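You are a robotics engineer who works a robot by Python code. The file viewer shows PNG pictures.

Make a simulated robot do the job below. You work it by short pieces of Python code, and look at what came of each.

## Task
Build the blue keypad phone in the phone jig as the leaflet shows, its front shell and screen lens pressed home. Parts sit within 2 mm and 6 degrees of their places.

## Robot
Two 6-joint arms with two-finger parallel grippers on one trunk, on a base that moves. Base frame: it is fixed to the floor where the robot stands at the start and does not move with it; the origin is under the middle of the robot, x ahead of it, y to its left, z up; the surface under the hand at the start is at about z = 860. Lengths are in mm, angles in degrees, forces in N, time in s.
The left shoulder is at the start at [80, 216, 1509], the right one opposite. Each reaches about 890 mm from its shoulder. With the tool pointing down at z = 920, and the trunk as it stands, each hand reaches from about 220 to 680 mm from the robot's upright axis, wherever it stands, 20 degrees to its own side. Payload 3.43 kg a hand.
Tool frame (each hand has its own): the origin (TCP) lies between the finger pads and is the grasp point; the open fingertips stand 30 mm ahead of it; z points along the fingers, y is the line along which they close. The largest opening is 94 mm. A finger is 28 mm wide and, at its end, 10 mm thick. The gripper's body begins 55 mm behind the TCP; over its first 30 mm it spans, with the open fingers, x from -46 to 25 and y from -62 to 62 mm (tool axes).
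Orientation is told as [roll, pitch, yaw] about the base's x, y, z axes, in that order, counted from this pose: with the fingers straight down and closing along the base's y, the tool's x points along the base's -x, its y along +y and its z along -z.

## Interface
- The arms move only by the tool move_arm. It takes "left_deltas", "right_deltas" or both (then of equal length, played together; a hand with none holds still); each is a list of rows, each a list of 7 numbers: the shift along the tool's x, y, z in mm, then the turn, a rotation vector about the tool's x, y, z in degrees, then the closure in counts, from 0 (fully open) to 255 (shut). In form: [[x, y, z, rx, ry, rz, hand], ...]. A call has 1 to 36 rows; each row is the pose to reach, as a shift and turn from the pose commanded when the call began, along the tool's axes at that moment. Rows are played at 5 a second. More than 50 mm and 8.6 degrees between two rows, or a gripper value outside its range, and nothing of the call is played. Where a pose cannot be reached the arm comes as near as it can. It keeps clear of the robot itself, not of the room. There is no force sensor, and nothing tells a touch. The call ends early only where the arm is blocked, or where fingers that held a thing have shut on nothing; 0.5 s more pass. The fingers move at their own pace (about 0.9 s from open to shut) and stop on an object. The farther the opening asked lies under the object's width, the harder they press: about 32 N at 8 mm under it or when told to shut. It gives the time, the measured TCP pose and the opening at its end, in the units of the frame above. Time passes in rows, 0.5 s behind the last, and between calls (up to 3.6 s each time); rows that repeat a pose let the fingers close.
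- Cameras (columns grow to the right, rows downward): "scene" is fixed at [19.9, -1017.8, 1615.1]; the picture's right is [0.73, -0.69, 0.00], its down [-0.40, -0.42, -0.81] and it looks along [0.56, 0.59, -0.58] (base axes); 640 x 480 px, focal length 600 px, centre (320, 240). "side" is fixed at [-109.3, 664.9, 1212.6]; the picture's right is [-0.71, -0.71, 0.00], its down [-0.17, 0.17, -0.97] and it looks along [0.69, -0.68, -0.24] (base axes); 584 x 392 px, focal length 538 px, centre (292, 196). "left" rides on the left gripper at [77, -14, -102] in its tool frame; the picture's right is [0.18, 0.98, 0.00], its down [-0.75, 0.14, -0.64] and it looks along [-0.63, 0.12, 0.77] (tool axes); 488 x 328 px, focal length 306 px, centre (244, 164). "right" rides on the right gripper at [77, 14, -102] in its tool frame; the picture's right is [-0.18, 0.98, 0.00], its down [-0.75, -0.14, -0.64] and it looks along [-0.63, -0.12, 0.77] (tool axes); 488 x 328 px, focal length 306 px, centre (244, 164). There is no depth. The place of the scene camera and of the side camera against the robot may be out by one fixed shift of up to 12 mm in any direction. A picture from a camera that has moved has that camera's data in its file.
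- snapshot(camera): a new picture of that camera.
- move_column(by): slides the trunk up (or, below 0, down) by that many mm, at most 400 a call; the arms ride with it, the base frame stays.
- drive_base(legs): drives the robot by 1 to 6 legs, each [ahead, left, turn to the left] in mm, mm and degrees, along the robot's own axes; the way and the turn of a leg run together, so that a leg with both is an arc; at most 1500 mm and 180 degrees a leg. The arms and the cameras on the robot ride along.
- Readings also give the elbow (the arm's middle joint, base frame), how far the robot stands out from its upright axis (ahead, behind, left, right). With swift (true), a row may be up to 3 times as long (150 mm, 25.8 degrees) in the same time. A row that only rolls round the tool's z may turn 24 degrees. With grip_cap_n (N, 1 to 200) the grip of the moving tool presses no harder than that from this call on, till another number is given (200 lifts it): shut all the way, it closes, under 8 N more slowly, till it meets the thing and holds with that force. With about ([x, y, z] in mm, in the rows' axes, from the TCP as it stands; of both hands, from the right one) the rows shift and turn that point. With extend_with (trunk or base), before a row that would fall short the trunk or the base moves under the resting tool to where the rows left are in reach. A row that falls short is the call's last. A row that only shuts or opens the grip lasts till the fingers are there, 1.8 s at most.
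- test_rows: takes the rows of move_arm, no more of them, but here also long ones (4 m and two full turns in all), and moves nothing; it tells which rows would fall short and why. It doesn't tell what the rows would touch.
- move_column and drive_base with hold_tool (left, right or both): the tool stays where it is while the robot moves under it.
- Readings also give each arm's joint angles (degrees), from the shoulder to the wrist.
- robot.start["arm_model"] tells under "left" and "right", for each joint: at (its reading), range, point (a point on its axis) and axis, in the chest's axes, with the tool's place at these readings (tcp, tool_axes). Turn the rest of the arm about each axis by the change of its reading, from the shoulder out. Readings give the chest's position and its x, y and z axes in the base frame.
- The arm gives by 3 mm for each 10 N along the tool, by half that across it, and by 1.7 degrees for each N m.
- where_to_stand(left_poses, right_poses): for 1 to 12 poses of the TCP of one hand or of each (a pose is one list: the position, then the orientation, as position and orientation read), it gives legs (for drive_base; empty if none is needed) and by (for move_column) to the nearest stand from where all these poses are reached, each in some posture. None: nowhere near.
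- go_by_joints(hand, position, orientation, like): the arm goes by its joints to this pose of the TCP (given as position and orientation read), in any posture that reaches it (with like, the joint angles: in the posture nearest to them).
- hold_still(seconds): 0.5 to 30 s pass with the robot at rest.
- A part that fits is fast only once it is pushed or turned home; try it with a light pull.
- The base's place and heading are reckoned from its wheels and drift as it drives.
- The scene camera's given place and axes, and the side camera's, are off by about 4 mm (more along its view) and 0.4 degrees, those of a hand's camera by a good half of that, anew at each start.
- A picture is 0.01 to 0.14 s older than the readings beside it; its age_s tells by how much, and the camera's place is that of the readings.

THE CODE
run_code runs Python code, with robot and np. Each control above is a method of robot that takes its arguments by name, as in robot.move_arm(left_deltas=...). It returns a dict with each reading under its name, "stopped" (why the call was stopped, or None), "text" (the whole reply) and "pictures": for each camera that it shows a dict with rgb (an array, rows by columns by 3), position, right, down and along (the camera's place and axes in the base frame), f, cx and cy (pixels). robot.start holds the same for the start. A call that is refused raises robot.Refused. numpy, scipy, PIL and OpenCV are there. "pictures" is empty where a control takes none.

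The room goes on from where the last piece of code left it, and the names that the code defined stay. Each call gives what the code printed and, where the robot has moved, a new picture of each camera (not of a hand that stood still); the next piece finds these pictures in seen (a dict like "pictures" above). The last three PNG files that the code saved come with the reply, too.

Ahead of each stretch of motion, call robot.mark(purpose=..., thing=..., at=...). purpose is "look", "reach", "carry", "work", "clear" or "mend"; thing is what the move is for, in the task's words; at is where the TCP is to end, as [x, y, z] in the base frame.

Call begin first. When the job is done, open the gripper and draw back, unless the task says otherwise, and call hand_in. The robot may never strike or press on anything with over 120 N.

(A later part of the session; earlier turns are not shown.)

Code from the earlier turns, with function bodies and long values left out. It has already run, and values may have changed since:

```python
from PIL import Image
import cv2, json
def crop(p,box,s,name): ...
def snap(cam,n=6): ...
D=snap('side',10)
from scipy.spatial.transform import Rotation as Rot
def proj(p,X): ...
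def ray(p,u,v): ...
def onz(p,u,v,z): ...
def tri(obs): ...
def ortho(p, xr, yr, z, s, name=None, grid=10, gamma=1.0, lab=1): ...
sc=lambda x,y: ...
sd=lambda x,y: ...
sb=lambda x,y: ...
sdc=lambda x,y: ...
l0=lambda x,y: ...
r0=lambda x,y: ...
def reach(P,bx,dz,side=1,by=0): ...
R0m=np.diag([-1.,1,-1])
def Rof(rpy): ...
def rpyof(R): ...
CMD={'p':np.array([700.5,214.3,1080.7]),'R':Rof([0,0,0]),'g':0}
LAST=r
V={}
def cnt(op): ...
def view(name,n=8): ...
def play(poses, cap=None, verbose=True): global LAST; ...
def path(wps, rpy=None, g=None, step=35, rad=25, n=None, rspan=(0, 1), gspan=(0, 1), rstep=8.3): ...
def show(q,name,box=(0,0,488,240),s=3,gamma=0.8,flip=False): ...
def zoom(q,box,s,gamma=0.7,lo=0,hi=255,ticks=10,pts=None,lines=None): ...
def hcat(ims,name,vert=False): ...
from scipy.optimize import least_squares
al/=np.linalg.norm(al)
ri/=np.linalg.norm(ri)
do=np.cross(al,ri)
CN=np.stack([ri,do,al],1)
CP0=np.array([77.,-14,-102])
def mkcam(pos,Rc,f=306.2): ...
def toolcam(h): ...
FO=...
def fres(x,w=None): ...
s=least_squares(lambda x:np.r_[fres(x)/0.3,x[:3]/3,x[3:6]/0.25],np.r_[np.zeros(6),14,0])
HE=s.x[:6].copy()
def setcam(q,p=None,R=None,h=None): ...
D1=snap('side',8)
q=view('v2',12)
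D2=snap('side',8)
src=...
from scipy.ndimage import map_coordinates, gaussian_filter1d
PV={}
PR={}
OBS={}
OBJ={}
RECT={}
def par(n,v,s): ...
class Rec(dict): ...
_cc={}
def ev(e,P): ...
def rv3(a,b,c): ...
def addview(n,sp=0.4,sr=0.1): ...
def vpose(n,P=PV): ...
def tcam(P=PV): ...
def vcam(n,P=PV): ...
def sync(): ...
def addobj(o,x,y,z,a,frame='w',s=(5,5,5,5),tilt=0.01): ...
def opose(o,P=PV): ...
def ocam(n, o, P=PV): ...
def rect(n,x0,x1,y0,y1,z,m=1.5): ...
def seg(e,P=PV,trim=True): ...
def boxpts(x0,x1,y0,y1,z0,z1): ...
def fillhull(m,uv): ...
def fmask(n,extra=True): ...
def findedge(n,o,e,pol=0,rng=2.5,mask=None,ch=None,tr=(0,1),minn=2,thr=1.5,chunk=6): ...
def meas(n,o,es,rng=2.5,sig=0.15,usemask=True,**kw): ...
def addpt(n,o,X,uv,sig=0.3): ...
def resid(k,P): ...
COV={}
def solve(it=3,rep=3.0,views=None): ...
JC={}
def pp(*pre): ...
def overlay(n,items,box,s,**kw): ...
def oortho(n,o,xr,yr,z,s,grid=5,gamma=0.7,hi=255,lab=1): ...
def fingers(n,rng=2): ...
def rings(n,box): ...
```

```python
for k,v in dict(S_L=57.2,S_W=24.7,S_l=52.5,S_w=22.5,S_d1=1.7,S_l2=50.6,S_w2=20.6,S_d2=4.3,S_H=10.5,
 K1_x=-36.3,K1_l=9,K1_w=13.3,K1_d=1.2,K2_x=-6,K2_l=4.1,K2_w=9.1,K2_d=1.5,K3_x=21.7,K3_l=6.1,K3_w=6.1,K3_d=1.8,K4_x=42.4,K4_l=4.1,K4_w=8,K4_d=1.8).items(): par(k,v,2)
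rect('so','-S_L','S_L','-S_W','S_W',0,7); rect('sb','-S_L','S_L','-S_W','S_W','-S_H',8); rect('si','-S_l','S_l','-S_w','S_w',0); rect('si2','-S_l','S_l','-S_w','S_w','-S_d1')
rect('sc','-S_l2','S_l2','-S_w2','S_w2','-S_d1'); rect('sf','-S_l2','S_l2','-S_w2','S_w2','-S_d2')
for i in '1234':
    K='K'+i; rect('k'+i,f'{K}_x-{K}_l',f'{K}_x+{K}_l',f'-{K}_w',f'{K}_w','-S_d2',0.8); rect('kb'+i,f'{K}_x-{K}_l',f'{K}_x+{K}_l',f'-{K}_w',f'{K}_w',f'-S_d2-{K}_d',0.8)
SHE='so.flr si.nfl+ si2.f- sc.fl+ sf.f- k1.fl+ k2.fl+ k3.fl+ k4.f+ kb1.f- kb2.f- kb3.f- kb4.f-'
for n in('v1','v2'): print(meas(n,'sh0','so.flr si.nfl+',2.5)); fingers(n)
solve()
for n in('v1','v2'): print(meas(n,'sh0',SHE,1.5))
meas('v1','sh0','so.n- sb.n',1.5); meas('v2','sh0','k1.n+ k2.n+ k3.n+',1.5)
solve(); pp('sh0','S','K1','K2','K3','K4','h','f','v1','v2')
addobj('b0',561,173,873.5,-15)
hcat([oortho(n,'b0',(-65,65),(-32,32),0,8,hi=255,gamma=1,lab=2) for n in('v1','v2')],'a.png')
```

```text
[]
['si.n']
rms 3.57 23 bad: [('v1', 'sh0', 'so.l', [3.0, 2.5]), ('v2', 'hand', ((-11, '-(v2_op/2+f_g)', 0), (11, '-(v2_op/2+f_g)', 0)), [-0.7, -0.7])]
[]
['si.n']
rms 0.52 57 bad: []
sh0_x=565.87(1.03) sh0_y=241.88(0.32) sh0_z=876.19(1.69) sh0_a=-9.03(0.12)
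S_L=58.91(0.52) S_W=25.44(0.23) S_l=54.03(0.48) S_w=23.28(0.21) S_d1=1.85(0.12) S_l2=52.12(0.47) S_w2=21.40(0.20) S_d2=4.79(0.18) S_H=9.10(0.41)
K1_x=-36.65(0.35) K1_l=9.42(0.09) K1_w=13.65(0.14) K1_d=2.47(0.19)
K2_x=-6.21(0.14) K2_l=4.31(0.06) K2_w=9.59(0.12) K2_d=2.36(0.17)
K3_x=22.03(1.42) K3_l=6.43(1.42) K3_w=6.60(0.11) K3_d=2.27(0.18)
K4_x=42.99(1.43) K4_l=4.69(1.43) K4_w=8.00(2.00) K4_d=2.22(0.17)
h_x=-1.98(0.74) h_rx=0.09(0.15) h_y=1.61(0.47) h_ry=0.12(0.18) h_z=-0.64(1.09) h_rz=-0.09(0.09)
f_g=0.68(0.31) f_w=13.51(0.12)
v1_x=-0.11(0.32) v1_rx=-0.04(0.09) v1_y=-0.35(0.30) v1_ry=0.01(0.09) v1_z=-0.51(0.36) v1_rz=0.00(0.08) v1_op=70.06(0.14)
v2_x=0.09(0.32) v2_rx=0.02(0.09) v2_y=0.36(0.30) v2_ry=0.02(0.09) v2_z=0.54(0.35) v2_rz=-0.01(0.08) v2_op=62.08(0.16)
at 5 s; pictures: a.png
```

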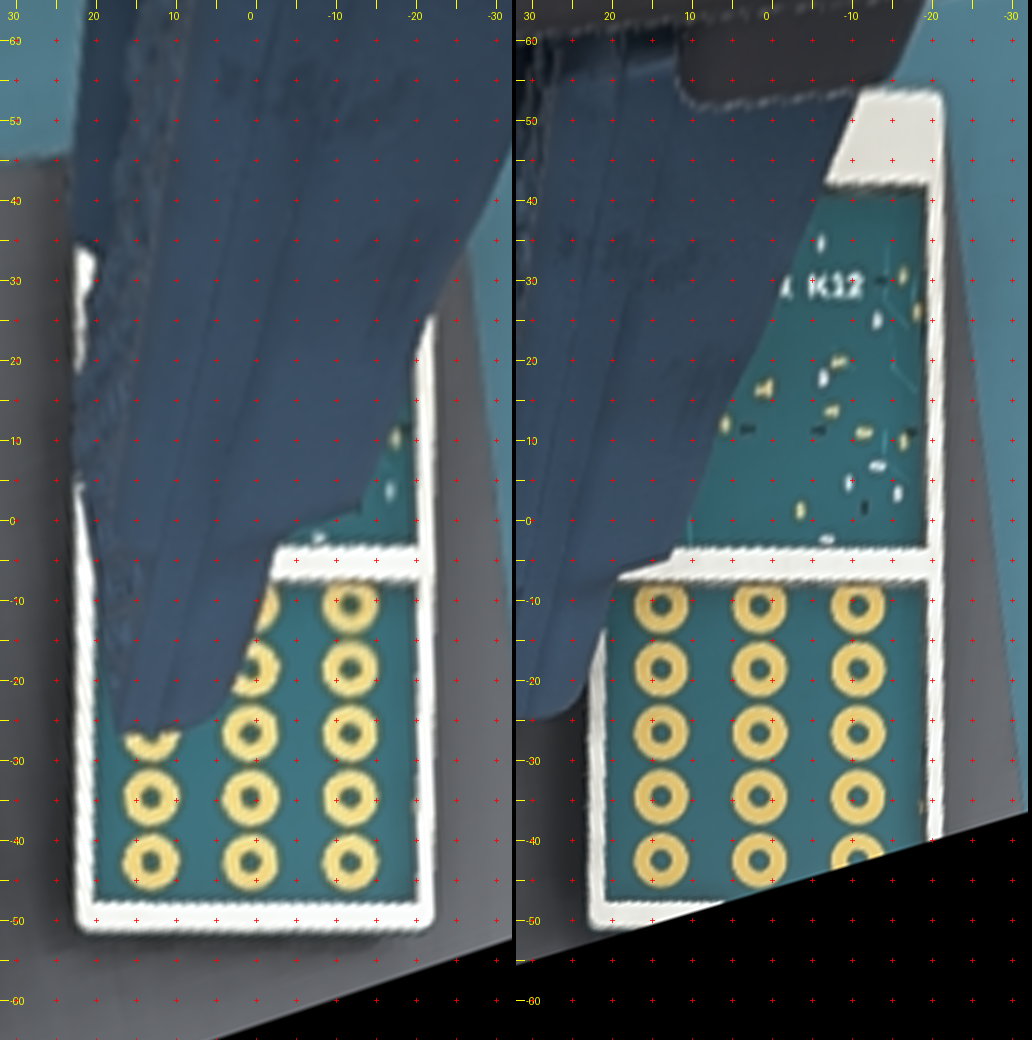

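```python
print(LAST['text'])
AM=robot.start['arm_model']['left']
def fk(qs):
    p=np.array(AM['tcp']);R=np.array(AM['tool_axes']).T
    for i in range(6,-1,-1):
        ax=np.array(AM['axis'][i])
        if np.linalg.norm(ax)<.5: continue
        M=Rot.from_rotvec(ax*np.radians(qs[i]-AM['at'][i])).as_matrix(); o=np.array(AM['point'][i]); p=o+M@(p-o); R=M@R
    return p,R
def camread(q):
    g=q['given']; C=np.stack([g['right'],g['down'],g['along']],1); R=Rot.from_matrix(C@CN.T).as_matrix(); return g['position']-R@CP0,R
q=snap('left',1); print(q['position']-V['v2']['given']['position'], np.abs(q['f32']-V['v2']['f32']).mean())
for n in('v0','v1','v2'):
    q=V[n]; p,R=fk(q['q']); p2,R2=camread(q); print(n,'fk',p+[171.9,-144.2,1508.5]-q['cp'],rpyof(R),'read',q['rp']-q['cp'],q['ro'],'cam',p2-q['cp'],rpyof(R2))
```

```text
t: 5.5
left_position: [560.4, 244.6, 906.0]
left_orientation: [-0.3, 0.2, -8.9]
left_opening: 62.3
left_joint angles: [28.8, 0.1, 0.0, 90.3, 0.0, -90.7, -37.6]
left_elbow: [282.1, 93.7, 1145.5]
right_position: [783.5, -311.9, 1120.6]
right_orientation: [0.0, -0.1, -0.1]
right_opening: 93.7
right_joint angles: [-4.9, 33.8, 0.0, 80.6, 0.0, -114.4, 4.9]
right_elbow: [479.9, -335.9, 1227.0]
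left joints allow a turn about the tool's z of: [130.0, -210.0]
trunk travel left (down, up): [-840.0, 0.0]
robot x, y, heading: [171.2, -144.0, -0.0]
stands out: [661.0, 394.0, 438.0, 380.0]
chest position: [170.8, -140.5, 1508.0]
chest axes: [[1.0, -0.0025, -0.0002], [0.0025, 1.0, 0.0], [0.0002, 0.0, 1.0]]
[0. 0. 0.] 9.205655
v0 fk [-0.01 -1.32  0.14] [ 0.01 -0.01 -0.1 ] read [-0.2  0.5 -0.2] [ 0.1  0.2 -0.2] cam [ 0.52 -0.16 -0.43] [ 0.14  0.12 -0.16]
v1 fk [-0.41 -0.61 -0.56] [-0.13  0.01 -6.82] read [-2.1  0.9 -1.9] [-0.2  0.  -7. ] cam [-2.55  0.76 -2.2 ] [-0.25  0.18 -6.97]
v2 fk [-0.86 -0.06  1.12] [-0.18  0.23 -8.8 ] read [-2.6  2.4  0.5] [-0.3  0.2 -8.9] cam [-2.48  3.04  0.35] [-0.17  0.16 -9.06]
at 5 s; pictures: none, as the robot has not moved
```

```python
def shift(a,b,box):
    f=lambda x:cv2.cvtColor(x['f32'][box[1]:box[3],box[0]:box[2]],cv2.COLOR_RGB2GRAY)
    W=np.eye(2,3,dtype=np.float32); cc,W=cv2.findTransformECC(f(a),f(b),W,cv2.MOTION_TRANSLATION); return W[:,2],cc
qs=[snap('left',1) for i in range(5)]
for q in qs: print(shift(V['v2'],q,(50,0,150,75)),q['f32'].mean((0,1)))
print(V['v2']['f32'].mean((0,1)))
src2=r'''
def ocam(n,o,P=PV):
    q=V[n]; f=306.2
    if 'fix' in q:
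        k=q['fix']; g=q['given']; c=g['position']+[P[k+'_x'],P[k+'_y'],P[k+'_z']]; C=rv3(P[k+'_rx'],P[k+'_ry'],P[k+'_rz'])@g['C']
        if OBJ[o]=='t':
            p,R=vpose(q['hv'],P); c=R0m@R.T@(c-p)+[0,0,30]; C=R0m@R.T@C
    elif OBJ[o]=='t':
        c,C=tcam(P); c=R0m@c+[0,0,30]; C=R0m@C
    else:
        p,R=vpose(n,P); c,C=tcam(P); c=p+R@c; C=R@C
    if o not in('hand','world'):
        t,Ro=opose(o,P); c=Ro.T@(c-t); C=Ro.T@C
    m=mkcam(c,C,q['f']); m['cx']=q['cx']; m['cy']=q['cy']; return m
OBJ['world']='w'
def fixview(n,q,hv,k='cd'):
    q['given']={'position':np.array(q['position']),'C':Rot.from_matrix(np.stack([q['right'],q['down'],q['along']],1)).as_matrix()}; q['fix']=k; q['hv']=hv; V[n]=q; return q
def addview(n,sp=0.45,sr=0.08):
    q=V[n]; p2,R2=camread(q); d=(q['rp']+p2)/2-q['cp']
    rv=np.mean([Rot.from_matrix(R@q['cR'].T).as_rotvec(degrees=True) for R in(R2,Rof(q['ro']))],0)
    for i,a in enumerate('xyz'): par(n+'_'+a,d[i],sp); par(n+'_r'+a,rv[i],sr)
    par(n+'_op',q['op'],0.2); sync()
'''
open('fit2.py','w').write(src2); exec(src2)
for n in('v0','v1','v2'): addview(n)
for a in 'xyz': par('cd_'+a,0,8); par('cd_r'+a,0,0.4)
PV['cd_z']=-9
for k in PR:
    if k[0] in 'SK': PR[k]=(PV[k],6)
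PR['sh0_z']=(878,20);PR['sh0_x']=(562,20)
JC.clear();solve(4); pp('sh0','S','v1','v2')
fixview('d1',D1,'v1');fixview('d2',D2,'v2')
rect('fp',-13.6,13.6,31.9,41,0,1);rect('fm',-13.6,13.6,-41,-31.9,0,1);rect('fp1',-13.6,13.6,35.7,44.8,0,1);rect('fm1',-13.6,13.6,-44.8,-35.7,0,1)
hcat([overlay('d2',[('sh0','so sb'),('hand','fp fm')],(142,255,217,305),14),overlay('d1',[('hand','fp1 fm1')],(147,240,222,275),14)],'a.png',True)
```

```text
(array([-0., -0.], dtype=float32), 0.9999815690766021) [ 84.63  96.45 108.72]
(array([0., 0.], dtype=float32), 0.9999799821698093) [ 81.21  92.62 104.46]
(array([ 0., -0.], dtype=float32), 0.999979786035646) [ 78.78  89.9  101.43]
(array([ 0., -0.], dtype=float32), 0.9999817570551613) [ 83.82  95.55 107.7 ]
(array([-0., -0.], dtype=float32), 0.99998338310892) [ 86.65  98.71 111.22]
[ 83.36  95.02 107.13]
rms 0.48 57 bad: []
sh0_x=561.94(1.31) sh0_y=243.59(0.35) sh0_z=877.96(2.15) sh0_a=-8.89(0.12)
S_L=57.80(0.70) S_W=24.95(0.30) S_l=53.01(0.64) S_w=22.83(0.28) S_d1=1.82(0.12) S_l2=51.14(0.62) S_w2=20.99(0.26) S_d2=4.71(0.18) S_H=8.77(0.41)
v1_x=-2.28(0.37) v1_rx=-0.20(0.08) v1_y=1.37(0.33) v1_ry=0.09(0.07) v1_z=-1.97(0.42) v1_rz=0.04(0.07) v1_op=70.08(0.14)
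v2_x=-2.58(0.37) v2_rx=-0.21(0.08) v2_y=2.17(0.33) v2_ry=0.24(0.07) v2_z=0.34(0.42) v2_rz=0.05(0.07) v2_op=62.09(0.16)
at 5 s; pictures: a.png
```

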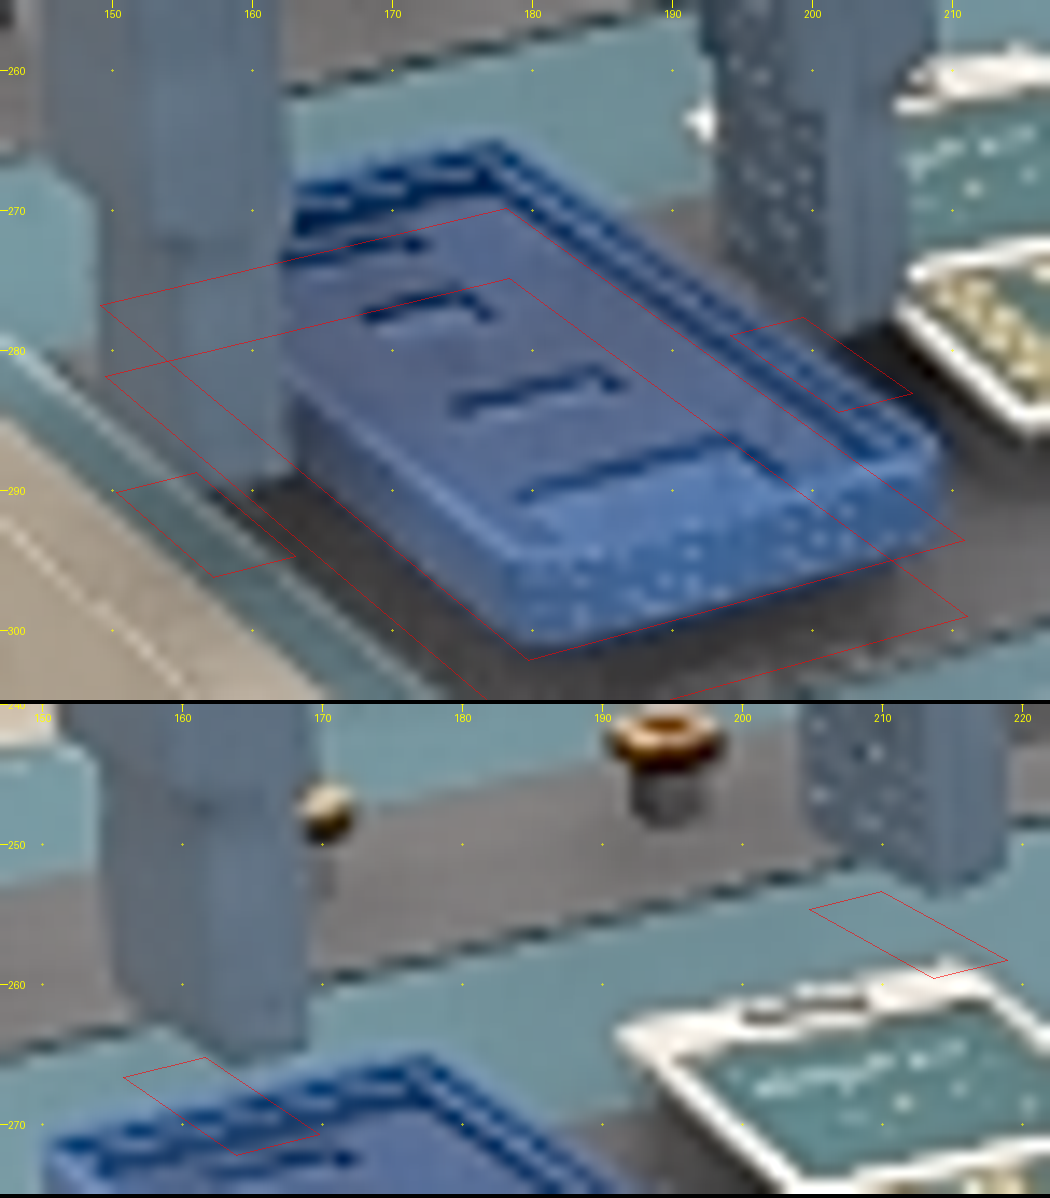

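```python
par('cd_z',-9.3,8)
def sidefing(n,which='abcde',rng=1.5):
    h='(%s_op/2+f_g)'%V[n]['hv']
    E=dict(a=(('-f_w',h+'+0.3',0),('-f_w',h+'+7.5',0)),b=(('-f_w','-'+h+'-0.3',0),('-f_w','-'+h+'-7.5',0)),c=((-12,'-'+h,0),(12,'-'+h,0)),d=(('-f_w',h,1),('-f_w',h,18)),e=(('f_w','-'+h,6),('f_w','-'+h,19)))
    return meas(n,'hand',[E[k] for k in which],rng,0.25,usemask=False)
print(sidefing('d1'),sidefing('d2','abde'))
print(meas('d1','sh0','so.r so.f sb.nl si.fr+',1.3,0.25,usemask=False))
solve(4); pp('sh0','S','v1','v2','cd','h','f')
hcat([overlay('d2',[('sh0','so sb'),('hand','fp fm')],(142,255,217,305),12)],'a.png',True)
def rel(n,o,X=(0,0,0)):
    p,R=vpose(n); t,Ro=opose(o); Rr=R0m@R.T@Ro
    return R0m@R.T@(t+Ro@np.array(X,float)-p)+[0,0,30], Rot.from_matrix(Rr).as_euler('xyz',degrees=True)
print(rel('v2','sh0'))
```

```text
[] []
[]
rms 0.59 72 bad: []
sh0_x=561.73(0.47) sh0_y=243.59(0.34) sh0_z=878.37(0.51) sh0_a=-8.87(0.11)
S_L=57.73(0.38) S_W=24.93(0.15) S_l=52.97(0.34) S_w=22.82(0.15) S_d1=1.83(0.11) S_l2=51.10(0.35) S_w2=20.98(0.14) S_d2=4.72(0.17) S_H=8.97(0.33)
v1_x=-2.28(0.34) v1_rx=-0.20(0.08) v1_y=1.37(0.33) v1_ry=0.08(0.07) v1_z=-2.01(0.35) v1_rz=0.05(0.07) v1_op=70.08(0.14)
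v2_x=-2.59(0.34) v2_rx=-0.20(0.08) v2_y=2.17(0.33) v2_ry=0.24(0.07) v2_z=0.39(0.35) v2_rz=0.06(0.07) v2_op=62.06(0.16)
cd_x=2.79(4.63) cd_rx=-0.01(0.21) cd_y=0.55(3.69) cd_ry=0.06(0.18) cd_z=-9.30(3.37) cd_rz=-0.14(0.23)
h_x=-1.82(0.61) h_rx=-0.07(0.14) h_y=1.08(0.44) h_ry=-0.01(0.18) h_z=-0.19(0.81) h_rz=-0.18(0.09)
f_g=0.61(0.23) f_w=13.51(0.10)
(array([ 1.52, -0.47,  2.49]), array([ 0.2 , -0.2 ,  0.12]))
at 5 s; pictures: a.png
```

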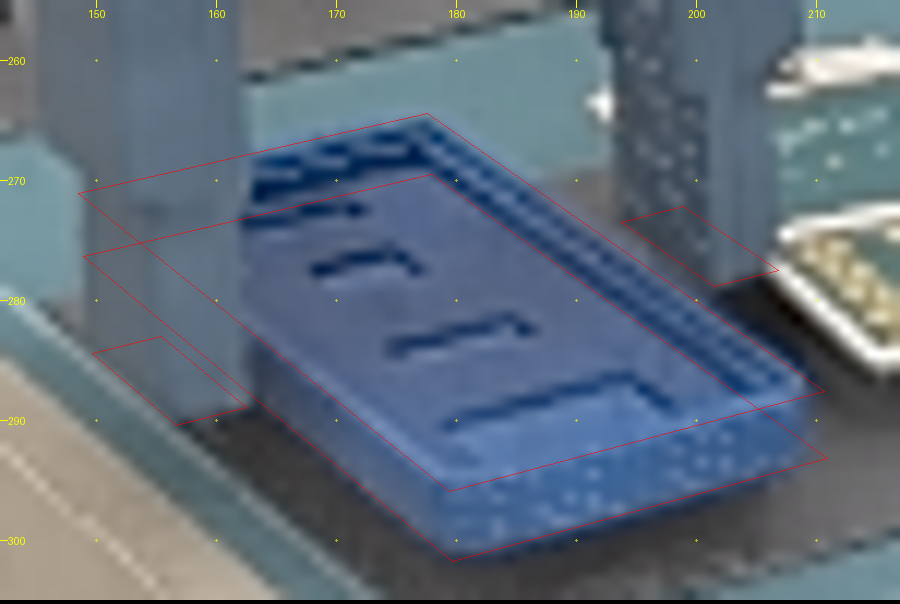

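```python
def hd(d): return CMD['p']+CMD['R']@R0m@np.array(d,float)
def hold(g): return [(CMD['p'].copy(),CMD['R'].copy(),g)]
ps=path([hd([1.2,-0.5,-3.8])],g=cnt(57),n=2); ps.append((ps[-1][0],ps[-1][1],255))
robot.mark(purpose="reach",thing="back shell",at=[561.5,243.6,902])
play(ps,cap=15)
q=view('v3',10); addview('v3'); show(q,'a.png',s=2.5)
fixview('d3',snap('side',5),'v3')
addobj('sh1',0,0,6.3,0,'t',tilt=1)
fingers('v3'); print(meas('v3','sh1','so.flr si.fl+',2.5)); solve(rep=0); print(meas('v3','sh1',SHE+' k1.n+ k2.n+ k3.n+',1.2)); solve(); pp('sh1','v3','f','h')
```

```text
t 6.9 cmd [564.11 241.52 901.7 ] [ 0.    0.   -9.05] read-cmd [-1.21  2.38  0.7 ] [0.3, 0.0, -8.9] open 49.8 trunk 0.0
[]
['so.f', 'si.n', 'k3.n']
rms 0.81 95 bad: [('v2', 'hand', ((-11, '-(v2_op/2+f_g)', 0), (11, '-(v2_op/2+f_g)', 0)), [-0.7, -0.7]), ('v3', 'hand', ((-11, '(v3_op/2+f_g)', 0), (11, '(v3_op/2+f_g)', 0)), [1.3, 1.5])]
sh1_x=0.35(0.25) sh1_y=0.06(0.08) sh1_z=7.06(0.39) sh1_a=0.09(0.10) sh1_rx=-0.82(0.25) sh1_ry=-0.01(0.17)
v3_x=-1.80(0.45) v3_rx=0.29(0.08) v3_y=1.71(0.45) v3_ry=-0.04(0.08) v3_z=-0.37(0.45) v3_rz=0.09(0.08) v3_op=49.84(0.16)
f_g=0.69(0.19) f_w=13.53(0.09)
h_x=-1.61(0.57) h_rx=-0.02(0.14) h_y=1.28(0.43) h_ry=-0.04(0.17) h_z=-0.38(0.73) h_rz=-0.14(0.09)
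at 7 s; pictures: scene, left, side, a.png
```

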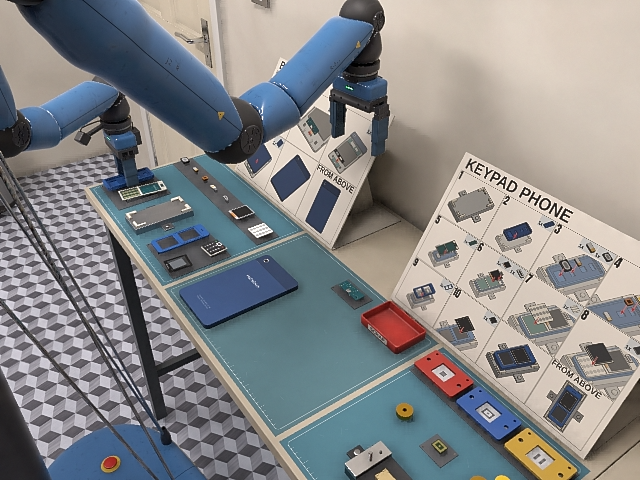

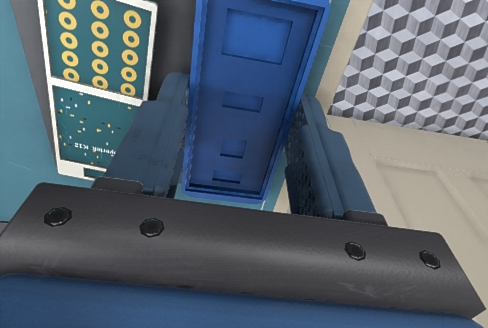

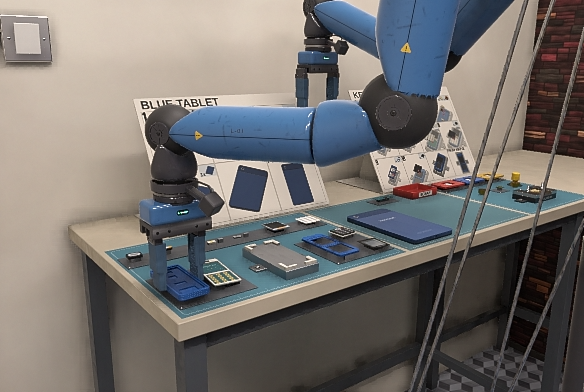

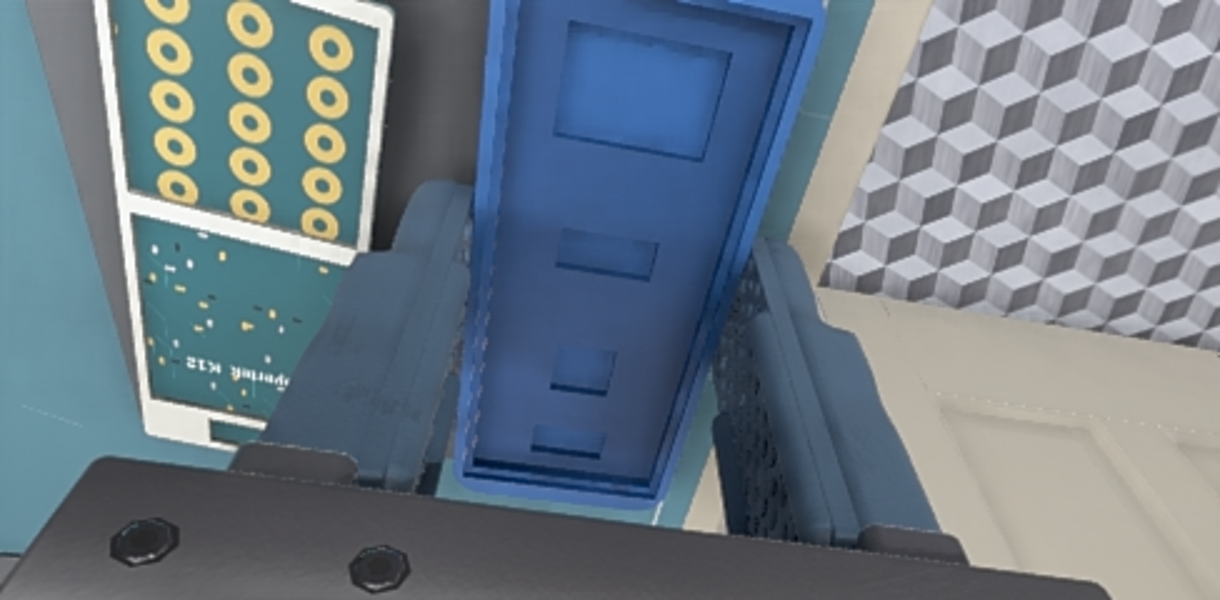

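```python
for k in list(OBS):
    if k[0] in('v2','v3') and k[1]=='hand': del OBS[k]
for k,v in dict(B_L=52.3,B_W=22.1,B_a=-48.7,B_b=-8.5,B_w=19.9,B_c=-4.5,B_e=41,B_w2=20,B_d=1,B_rx=-43,B_px=8,B_py=12.3,B_g=43.5,B_h=50.5,B_w3=8,B_H=2.4).items(): par(k,v,3)
addobj('b0',559.5,175,873,-15,tilt=0.3)
rect('bo','-B_L','B_L','-B_W','B_W',0,3); rect('bb','-B_L','B_L','-B_W','B_W','-B_H',3); rect('b1','B_a','B_b','-B_w','B_w',0); rect('b2','B_c','B_e','-B_w2','B_w2',0); rect('b3','B_g','B_h','-B_w3','B_w3',0,0.8)
def measrings(n,o,it=3):
    c=ocam(n,o); a=V[n]['f32']; y=(a[...,0]-a[...,2]).astype(np.float32); fm=fmask(n,OBJ[o]!='t'); cntr=0
    th=np.linspace(0,2*np.pi,24,endpoint=False); rr=np.arange(0,3.0,0.05); dirs=np.stack([np.cos(th),np.sin(th),0*th],1)
    for i in range(5):
        for j in(-1,0,1):
            E=('B_rx+%d*B_px'%i,'%d*B_py'%j,'-B_d'); X=seg((E,))[0]; ok=True
            for _ in range(it):
                uv=proj(c,X+dirs[:,None]*rr[None,:,None])
                if uv[...,1].min()<1 or uv[...,0].min()<1 or uv[...,0].max()>487 or uv[...,1].max()>327 or fm[uv[...,1].astype(int),uv[...,0].astype(int)].any(): ok=False;break
                pr=cv2.remap(y,(uv[...,0]-.5).astype(np.float32),(uv[...,1]-.5).astype(np.float32),cv2.INTER_CUBIC)
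                g=gaussian_filter1d(pr,4,axis=1,order=1); r=rr[g.argmax(1)]
                co=np.linalg.lstsq(np.c_[dirs[:,:2],np.ones(24)],r,rcond=None)[0]; X=X+[co[0],co[1],0]
            if ok and r.std()<0.2 and 1<r.mean()<2: addpt(n,o,E,proj(c,X),0.12); cntr+=1
    return cntr
for n in('v1','v2','v3'): print(measrings(n,'b0'))
solve(rep=0)
BRD='bo.nflr- b1.nflr+ b2.nflr+'
for n in('v1','v2','v3'): print(measrings(n,'b0'),meas(n,'b0',BRD,2.5))
solve(); pp('b0','B','v1','v2','v3','sh1')
robot.mark(purpose="carry",thing="back shell",at=[533,55,911])
play(path([CMD['p']+[0,0,45],[522,120,962]],[0,0,-8],rad=35))
q=view('v4',12); addview('v4'); show(q,'a.png',s=3)
```

```text
8
13
12
8 ['bo.f', 'b1.f', 'b2.n', 'b2.f', 'b2.l', 'b2.r']
13 ['bo.n', 'bo.f', 'b2.f', 'b2.l']
13 ['bo.n', 'b2.l']
rms 0.46 149 bad: []
b0_x=560.31(0.55) b0_y=174.82(0.53) b0_z=872.78(0.80) b0_a=-15.00(0.13) b0_rx=-0.04(0.20) b0_ry=0.10(0.22)
B_L=52.81(0.39) B_W=22.21(0.14) B_a=-49.31(0.37) B_b=-8.77(0.15) B_w=20.25(0.13) B_c=-4.82(0.13) B_e=41.16(0.32) B_w2=20.25(0.14) B_d=2.39(0.06) B_rx=-43.24(0.33) B_px=8.14(0.05) B_py=12.58(0.08) B_g=43.50(3.00) B_h=50.50(3.00) B_w3=8.00(3.00) B_H=2.40(3.00)
v1_x=-2.19(0.30) v1_rx=-0.20(0.07) v1_y=1.51(0.28) v1_ry=0.09(0.07) v1_z=-1.98(0.33) v1_rz=0.04(0.05) v1_op=69.96(0.16)
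v2_x=-2.34(0.27) v2_rx=-0.18(0.07) v2_y=2.27(0.27) v2_ry=0.24(0.06) v2_z=0.29(0.28) v2_rz=0.07(0.05) v2_op=62.23(0.19)
v3_x=-2.15(0.28) v3_rx=0.27(0.07) v3_y=1.47(0.27) v3_ry=-0.05(0.07) v3_z=-0.31(0.31) v3_rz=0.09(0.06) v3_op=49.80(0.20)
sh1_x=0.38(0.25) sh1_y=0.07(0.08) sh1_z=7.03(0.39) sh1_a=0.10(0.11) sh1_rx=-0.80(0.25) sh1_ry=-0.01(0.16)
t 9.0 cmd [522. 120. 962.] [ 0.  0. -8.] read-cmd [-2.1  2.2 -2.6] [0.0, 0.2, -7.9] open 49.8 trunk 0.0
at 9 s; pictures: scene, left, side, a.png
```

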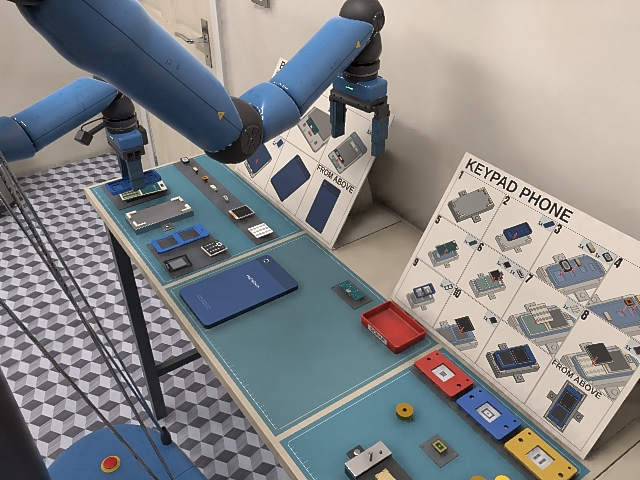

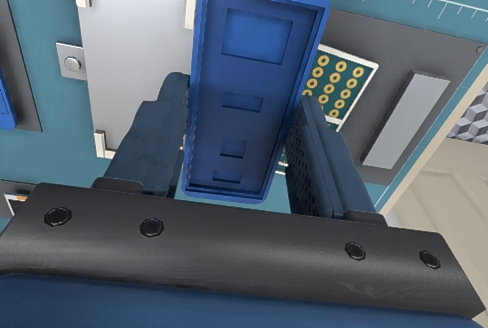

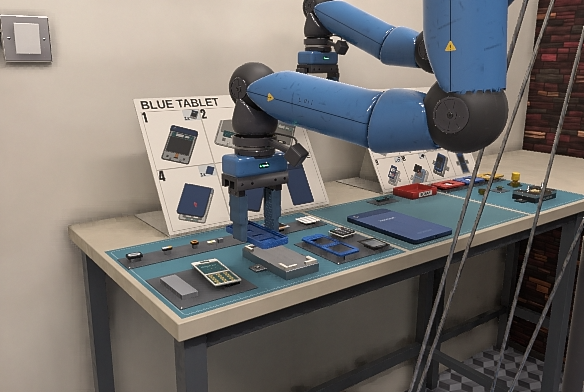

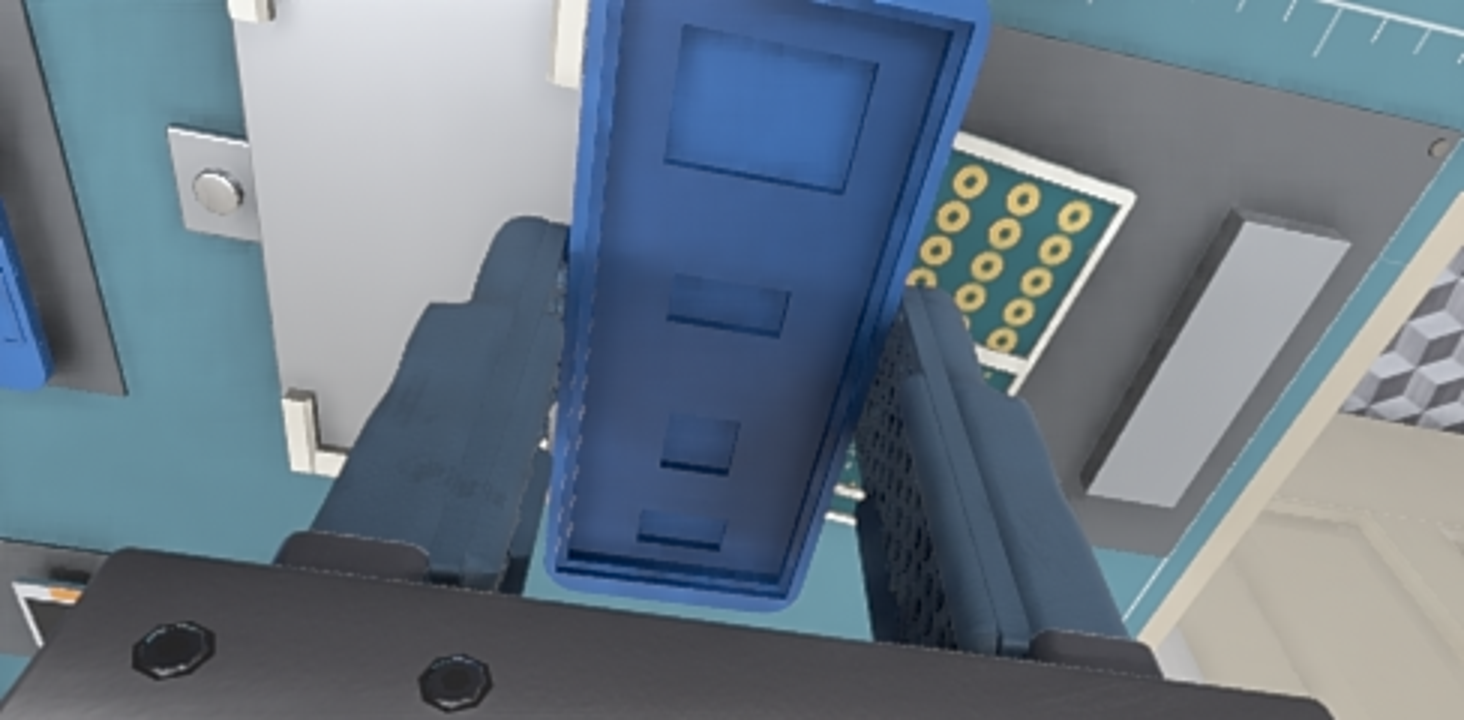

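```python
V['v4']['occ']=[('sh1',(-58,58,-25,25,-9,0))]
print(measrings('v4','b0'),meas('v4','b0',BRD,2),meas('v4','sh1',SHE+' k1.n+ k2.n+ k3.n+ k3.r+ k4.l+',1.2)); solve(); pp('v4','b0','sh1')
addobj('jig',533,55,878,-8)
fixview('d0',D,None)
hcat([oortho('v4','jig',(-75,75),(-45,45),0,6,gamma=1.3,lab=2),oortho('d1','jig',(-80,80),(-50,55),0,6,gamma=1,lab=2)],'a.png')
hcat([zoom(V['v4'],(85,120,125,165),10,gamma=1.5),zoom(V['v4'],(70,0,100,35),10,gamma=1.5),zoom(V['v4'],(175,0,205,35),10,gamma=1.5),zoom(V['v1'],(0,110,30,155),10,gamma=1.5)],'b.png')
```

```text
8 ['bo.f', 'bo.r', 'b1.f', 'b1.r', 'b2.n', 'b2.f', 'b2.l', 'b2.r'] ['so.f']
rms 0.56 186 bad: []
v4_x=-2.27(0.30) v4_rx=0.04(0.08) v4_y=1.74(0.39) v4_ry=0.19(0.08) v4_z=-2.16(0.37) v4_rz=0.04(0.07) v4_op=49.80(0.20)
b0_x=560.38(0.47) b0_y=175.11(0.31) b0_z=872.81(0.66) b0_a=-14.97(0.11) b0_rx=-0.05(0.17) b0_ry=0.00(0.18)
sh1_x=0.35(0.24) sh1_y=0.07(0.07) sh1_z=7.11(0.38) sh1_a=0.16(0.09) sh1_rx=-0.76(0.20) sh1_ry=0.06(0.15)
at 9 s; pictures: a.png, b.png
```

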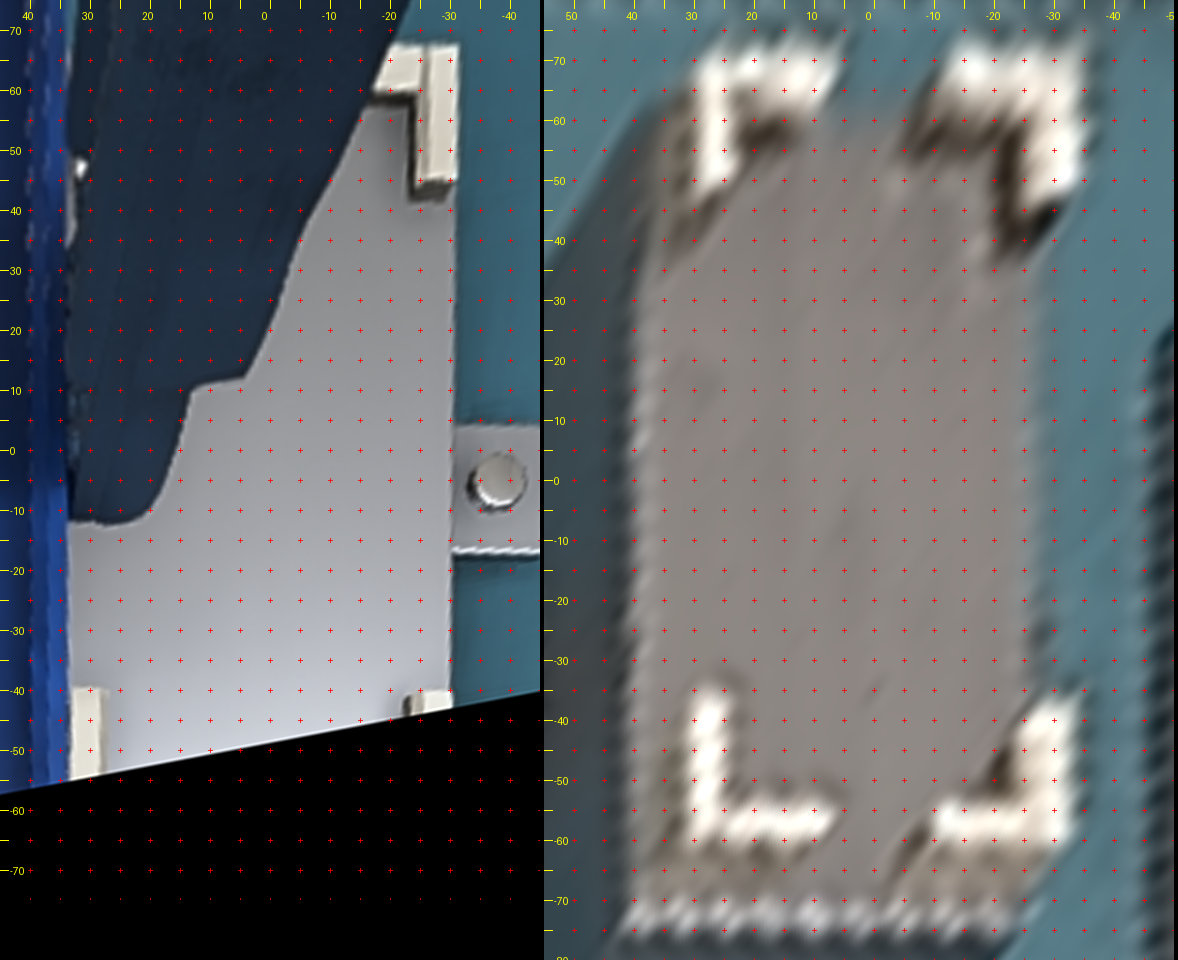

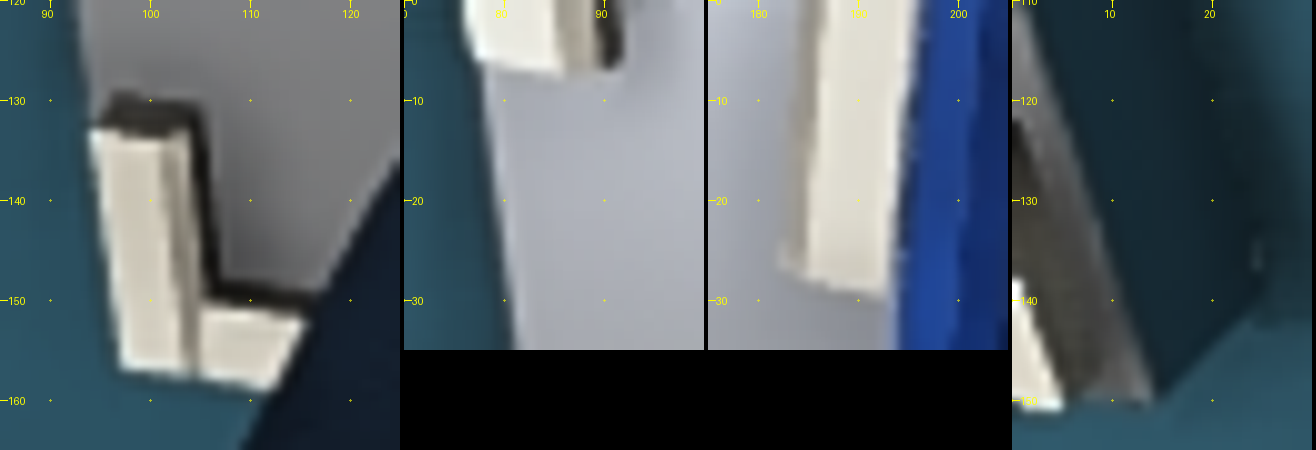

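```python
for k,v in dict(J_h=5,J_h2=3,J_wt=27.5,J_wo=32,J_w=25.6,J_e=42,J_lo=65,J_l=58.5,J_L=66,J_W=33,J_H=18,J_f=10).items(): par(k,v,3)
PV['jig_y']=57.5; PV['jig_a']=-8.6
for E,uv in [(('J_e','-J_wo','J_h'),(94.0,132.9)),(('J_lo','-J_wo','J_h'),(97.1,156.9)),(('J_e','-J_wt','J_h'),(100.8,133.9)),(('J_e','-J_w','J_h2'),(103.9,132.9)),(('J_e','-J_w',0),(105.3,130.2)),(('J_e','-J_wo',0),(96.2,129.2)),(('J_l','-J_w',0),(107,148.1)),
 (('-J_e','-J_wo','J_h'),(76.7,6.2)),(('-J_e','-J_wt','J_h'),(85.6,7.7)),(('-J_e','-J_w','J_h2'),(89.6,7.2)),(('-J_e','-J_w',0),(92,6.8)),(('-J_e','J_wt','J_h'),(184.7,28.2)),(('-J_e','J_wo','J_h'),(192.7,29.7)),(('-J_e','J_w','J_h2'),(182,26.6))]: addpt('v4','jig',E,uv,0.35)
for E,uv in [(('J_lo','J_wo','J_h'),(5.1,151.1)),(('J_L','J_W',0),(14.1,150.3)),(('J_L','J_W','-J_H'),(25.6,139.2))]: addpt('v1','jig',E,uv,0.5)
rect('jp','-J_L','J_L','-J_W','J_W',0,2); rect('jm',-38,38,'-J_W','J_W',0,2); rect('jb','-J_L','J_L','-J_W','J_W','-J_H',2)
for nm,sx,sy in(('fl',1,1),('fr',1,-1),('nl',-1,1),('nr',-1,-1)):
    rect('g'+nm,*(('J_e','J_lo') if sx>0 else('-J_lo','-J_e')),*(('J_wt','J_wo') if sy>0 else('-J_wo','-J_wt')),'J_h',0.7)
    rect('e'+nm,*(('J_lo-J_wo+J_wt','J_lo') if sx>0 else('-J_lo','-J_lo+J_wo-J_wt')),*(('J_f','J_wo') if sy>0 else('-J_wo','-J_f')),'J_h',0.7)
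solve(); pp('jig','J')
meas('v4','jig','jm.r'); print(meas('d1','jig','jm.lr jb.n',1.5,0.3,usemask=False), meas('d1','b0','bo.fr- b2.fl+ b1.nl+',1.2,0.3,usemask=False))
solve(); pp('jig','J','cd','h')
hcat([overlay('d1',[('jig','jp jb gfl gfr gnl gnr')],(238,233,323,283),12,gamma=1)],'a.png',True)
```

```text
rms 0.56 203 bad: [('v4', 'b0', 'b1.l', [0.6, 0.6])]
jig_x=534.73(0.59) jig_y=56.14(0.63) jig_z=875.25(1.03) jig_a=-8.48(0.14)
J_h=4.67(0.31) J_h2=2.96(0.36) J_wt=26.75(0.18) J_wo=31.36(0.17) J_w=25.14(0.17) J_e=42.00(0.24) J_lo=64.36(0.41) J_l=58.26(0.50) J_L=66.74(0.66) J_W=34.44(0.52) J_H=14.99(0.69) J_f=10.00(3.00)
[] []
rms 0.58 213 bad: [('v4', 'b0', 'b1.l', [0.6, 0.6])]
jig_x=535.21(0.51) jig_y=55.83(0.61) jig_z=873.95(0.72) jig_a=-8.51(0.14)
J_h=5.08(0.26) J_h2=3.22(0.34) J_wt=26.86(0.17) J_wo=31.46(0.17) J_w=25.31(0.15) J_e=42.21(0.22) J_lo=64.46(0.41) J_l=58.71(0.46) J_L=67.71(0.46) J_W=33.42(0.19) J_H=15.59(0.49) J_f=10.00(3.00)
cd_x=3.99(3.64) cd_rx=0.11(0.16) cd_y=-1.17(2.82) cd_ry=0.03(0.15) cd_z=-9.53(2.74) cd_rz=-0.11(0.20)
h_x=-1.64(0.47) h_rx=-0.03(0.12) h_y=1.29(0.38) h_ry=-0.09(0.15) h_z=-0.05(0.57) h_rz=-0.15(0.08)
at 9 s; pictures: a.png
```

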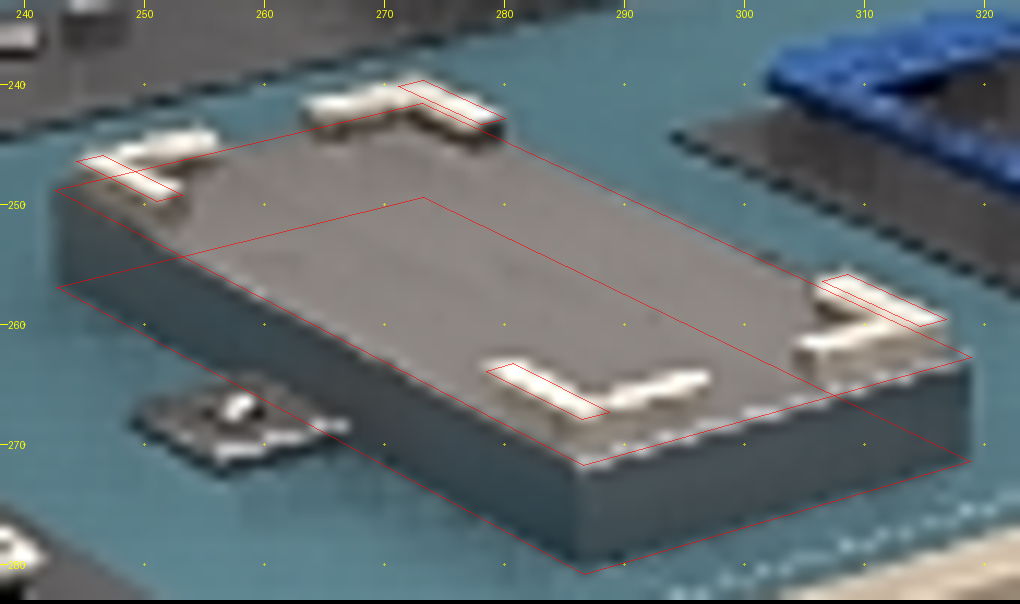

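```python
DEV=np.array([-2.3,1.9,0.0])
def toolfor(held,tp,ta):
    # tool position (world) and yaw so that the held object's origin is at tp with yaw ta
    t,Ro=opose(held); yaw=ta-PV[held+'_a']; return np.array(tp,float)-rv3(0,0,yaw)@(t-[0,0,30]),yaw
def wpt(o,X): t,R=opose(o); return t+R@np.array(X,float)
def relh(n,held,o,X=(0,0,0)):
    # held object's point X in the frame of o
    p,R=vpose(n); t,Ro=opose(held); W=p+R@R0m@(t+Ro@np.array(X,float)-[0,0,30]); t2,R2=opose(o)
    return R2.T@(W-t2), Rot.from_matrix(R2.T@R@R0m@Ro).as_euler('xyz',degrees=True)
p,yaw=toolfor('sh1',wpt('jig',(0,0,9+9)),PV['jig_a']); p=p-DEV; print(p,yaw)
play(path([p+[0,0,25],p],[0,0,yaw-0.05],step=28,rspan=(0,.7)))
q=view('v5',12); addview('v5'); q['occ']=[('sh1',(-58,58,-25,25,-9,0))]; fixview('d5',snap('side',5),'v5')
print(measrings('v5','b0'),meas('v5','b0',BRD,2),meas('v5','sh1',SHE+' k1.n+ k2.n+ k3.n+ k3.r+ k4.l+',1.2)); solve(); pp('v5','b0','sh1')
print(relh('v5','sh1','jig',(0,0,-9)))
overlay('v5',[('jig','jp gfl gfr gnl gnr')],(100,0,488,220),3.5,ticks=50,gamma=1).save('a.png')
```

```text
[537.17  53.9  914.85] -8.646589549063119
t 10.5 cmd [537.17  53.9  914.85] [ 0.   0.  -8.7] read-cmd [-3.57  3.   -1.55] [0.0, -0.1, -8.9] open 49.8 trunk 0.0
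8 ['bo.n', 'b1.n', 'b1.l'] ['so.f']
rms 0.79 255 bad: [('v5', 'b0', (('B_rx+1*B_px', '-1*B_py', '-B_d'),), [-0.4, -0.1]), ('v5', 'b0', (('B_rx+2*B_px', '0*B_py', '-B_d'),), [-0.4, -0.1]), ('v5', 'b0', (('B_rx+3*B_px', '-1*B_py', '-B_d'),), [-0.4, -0.2]), ('v5', 'b0', (('B_rx+3*B_px', '0*B_py', '-B_d'),), [-0.4, -0.2]), ('v5', 'b0', (('B_rx+4*B_px', '-1*B_py', '-B_d'),), [-0.5, -0.1]), ('v5', 'b0', (('B_rx+4*B_px', '0*B_py', '-B_d'),), [-0.5, -0.1]), ('v5', 'b0', (('B_rx+4*B_px', '1*B_py', '-B_d'),), [-0.5, -0.1]), ('v5', 'b0', 'bo.r', [0.6, 0.4])]
v5_x=-3.57(0.29) v5_rx=-0.08(0.07) v5_y=2.84(0.37) v5_ry=-0.15(0.07) v5_z=-1.57(0.34) v5_rz=-0.19(0.07) v5_op=49.80(0.20)
b0_x=560.35(0.34) b0_y=174.86(0.24) b0_z=872.66(0.43) b0_a=-15.13(0.09) b0_rx=-0.15(0.14) b0_ry=0.05(0.13)
sh1_x=0.35(0.22) sh1_y=0.13(0.07) sh1_z=7.10(0.35) sh1_a=0.03(0.08) sh1_rx=-0.92(0.17) sh1_ry=0.04(0.15)
(array([-0.7 ,  0.74,  6.98]), array([-0.92, -0.16, -0.2 ]))
at 10 s; pictures: scene, left, side, a.png
```

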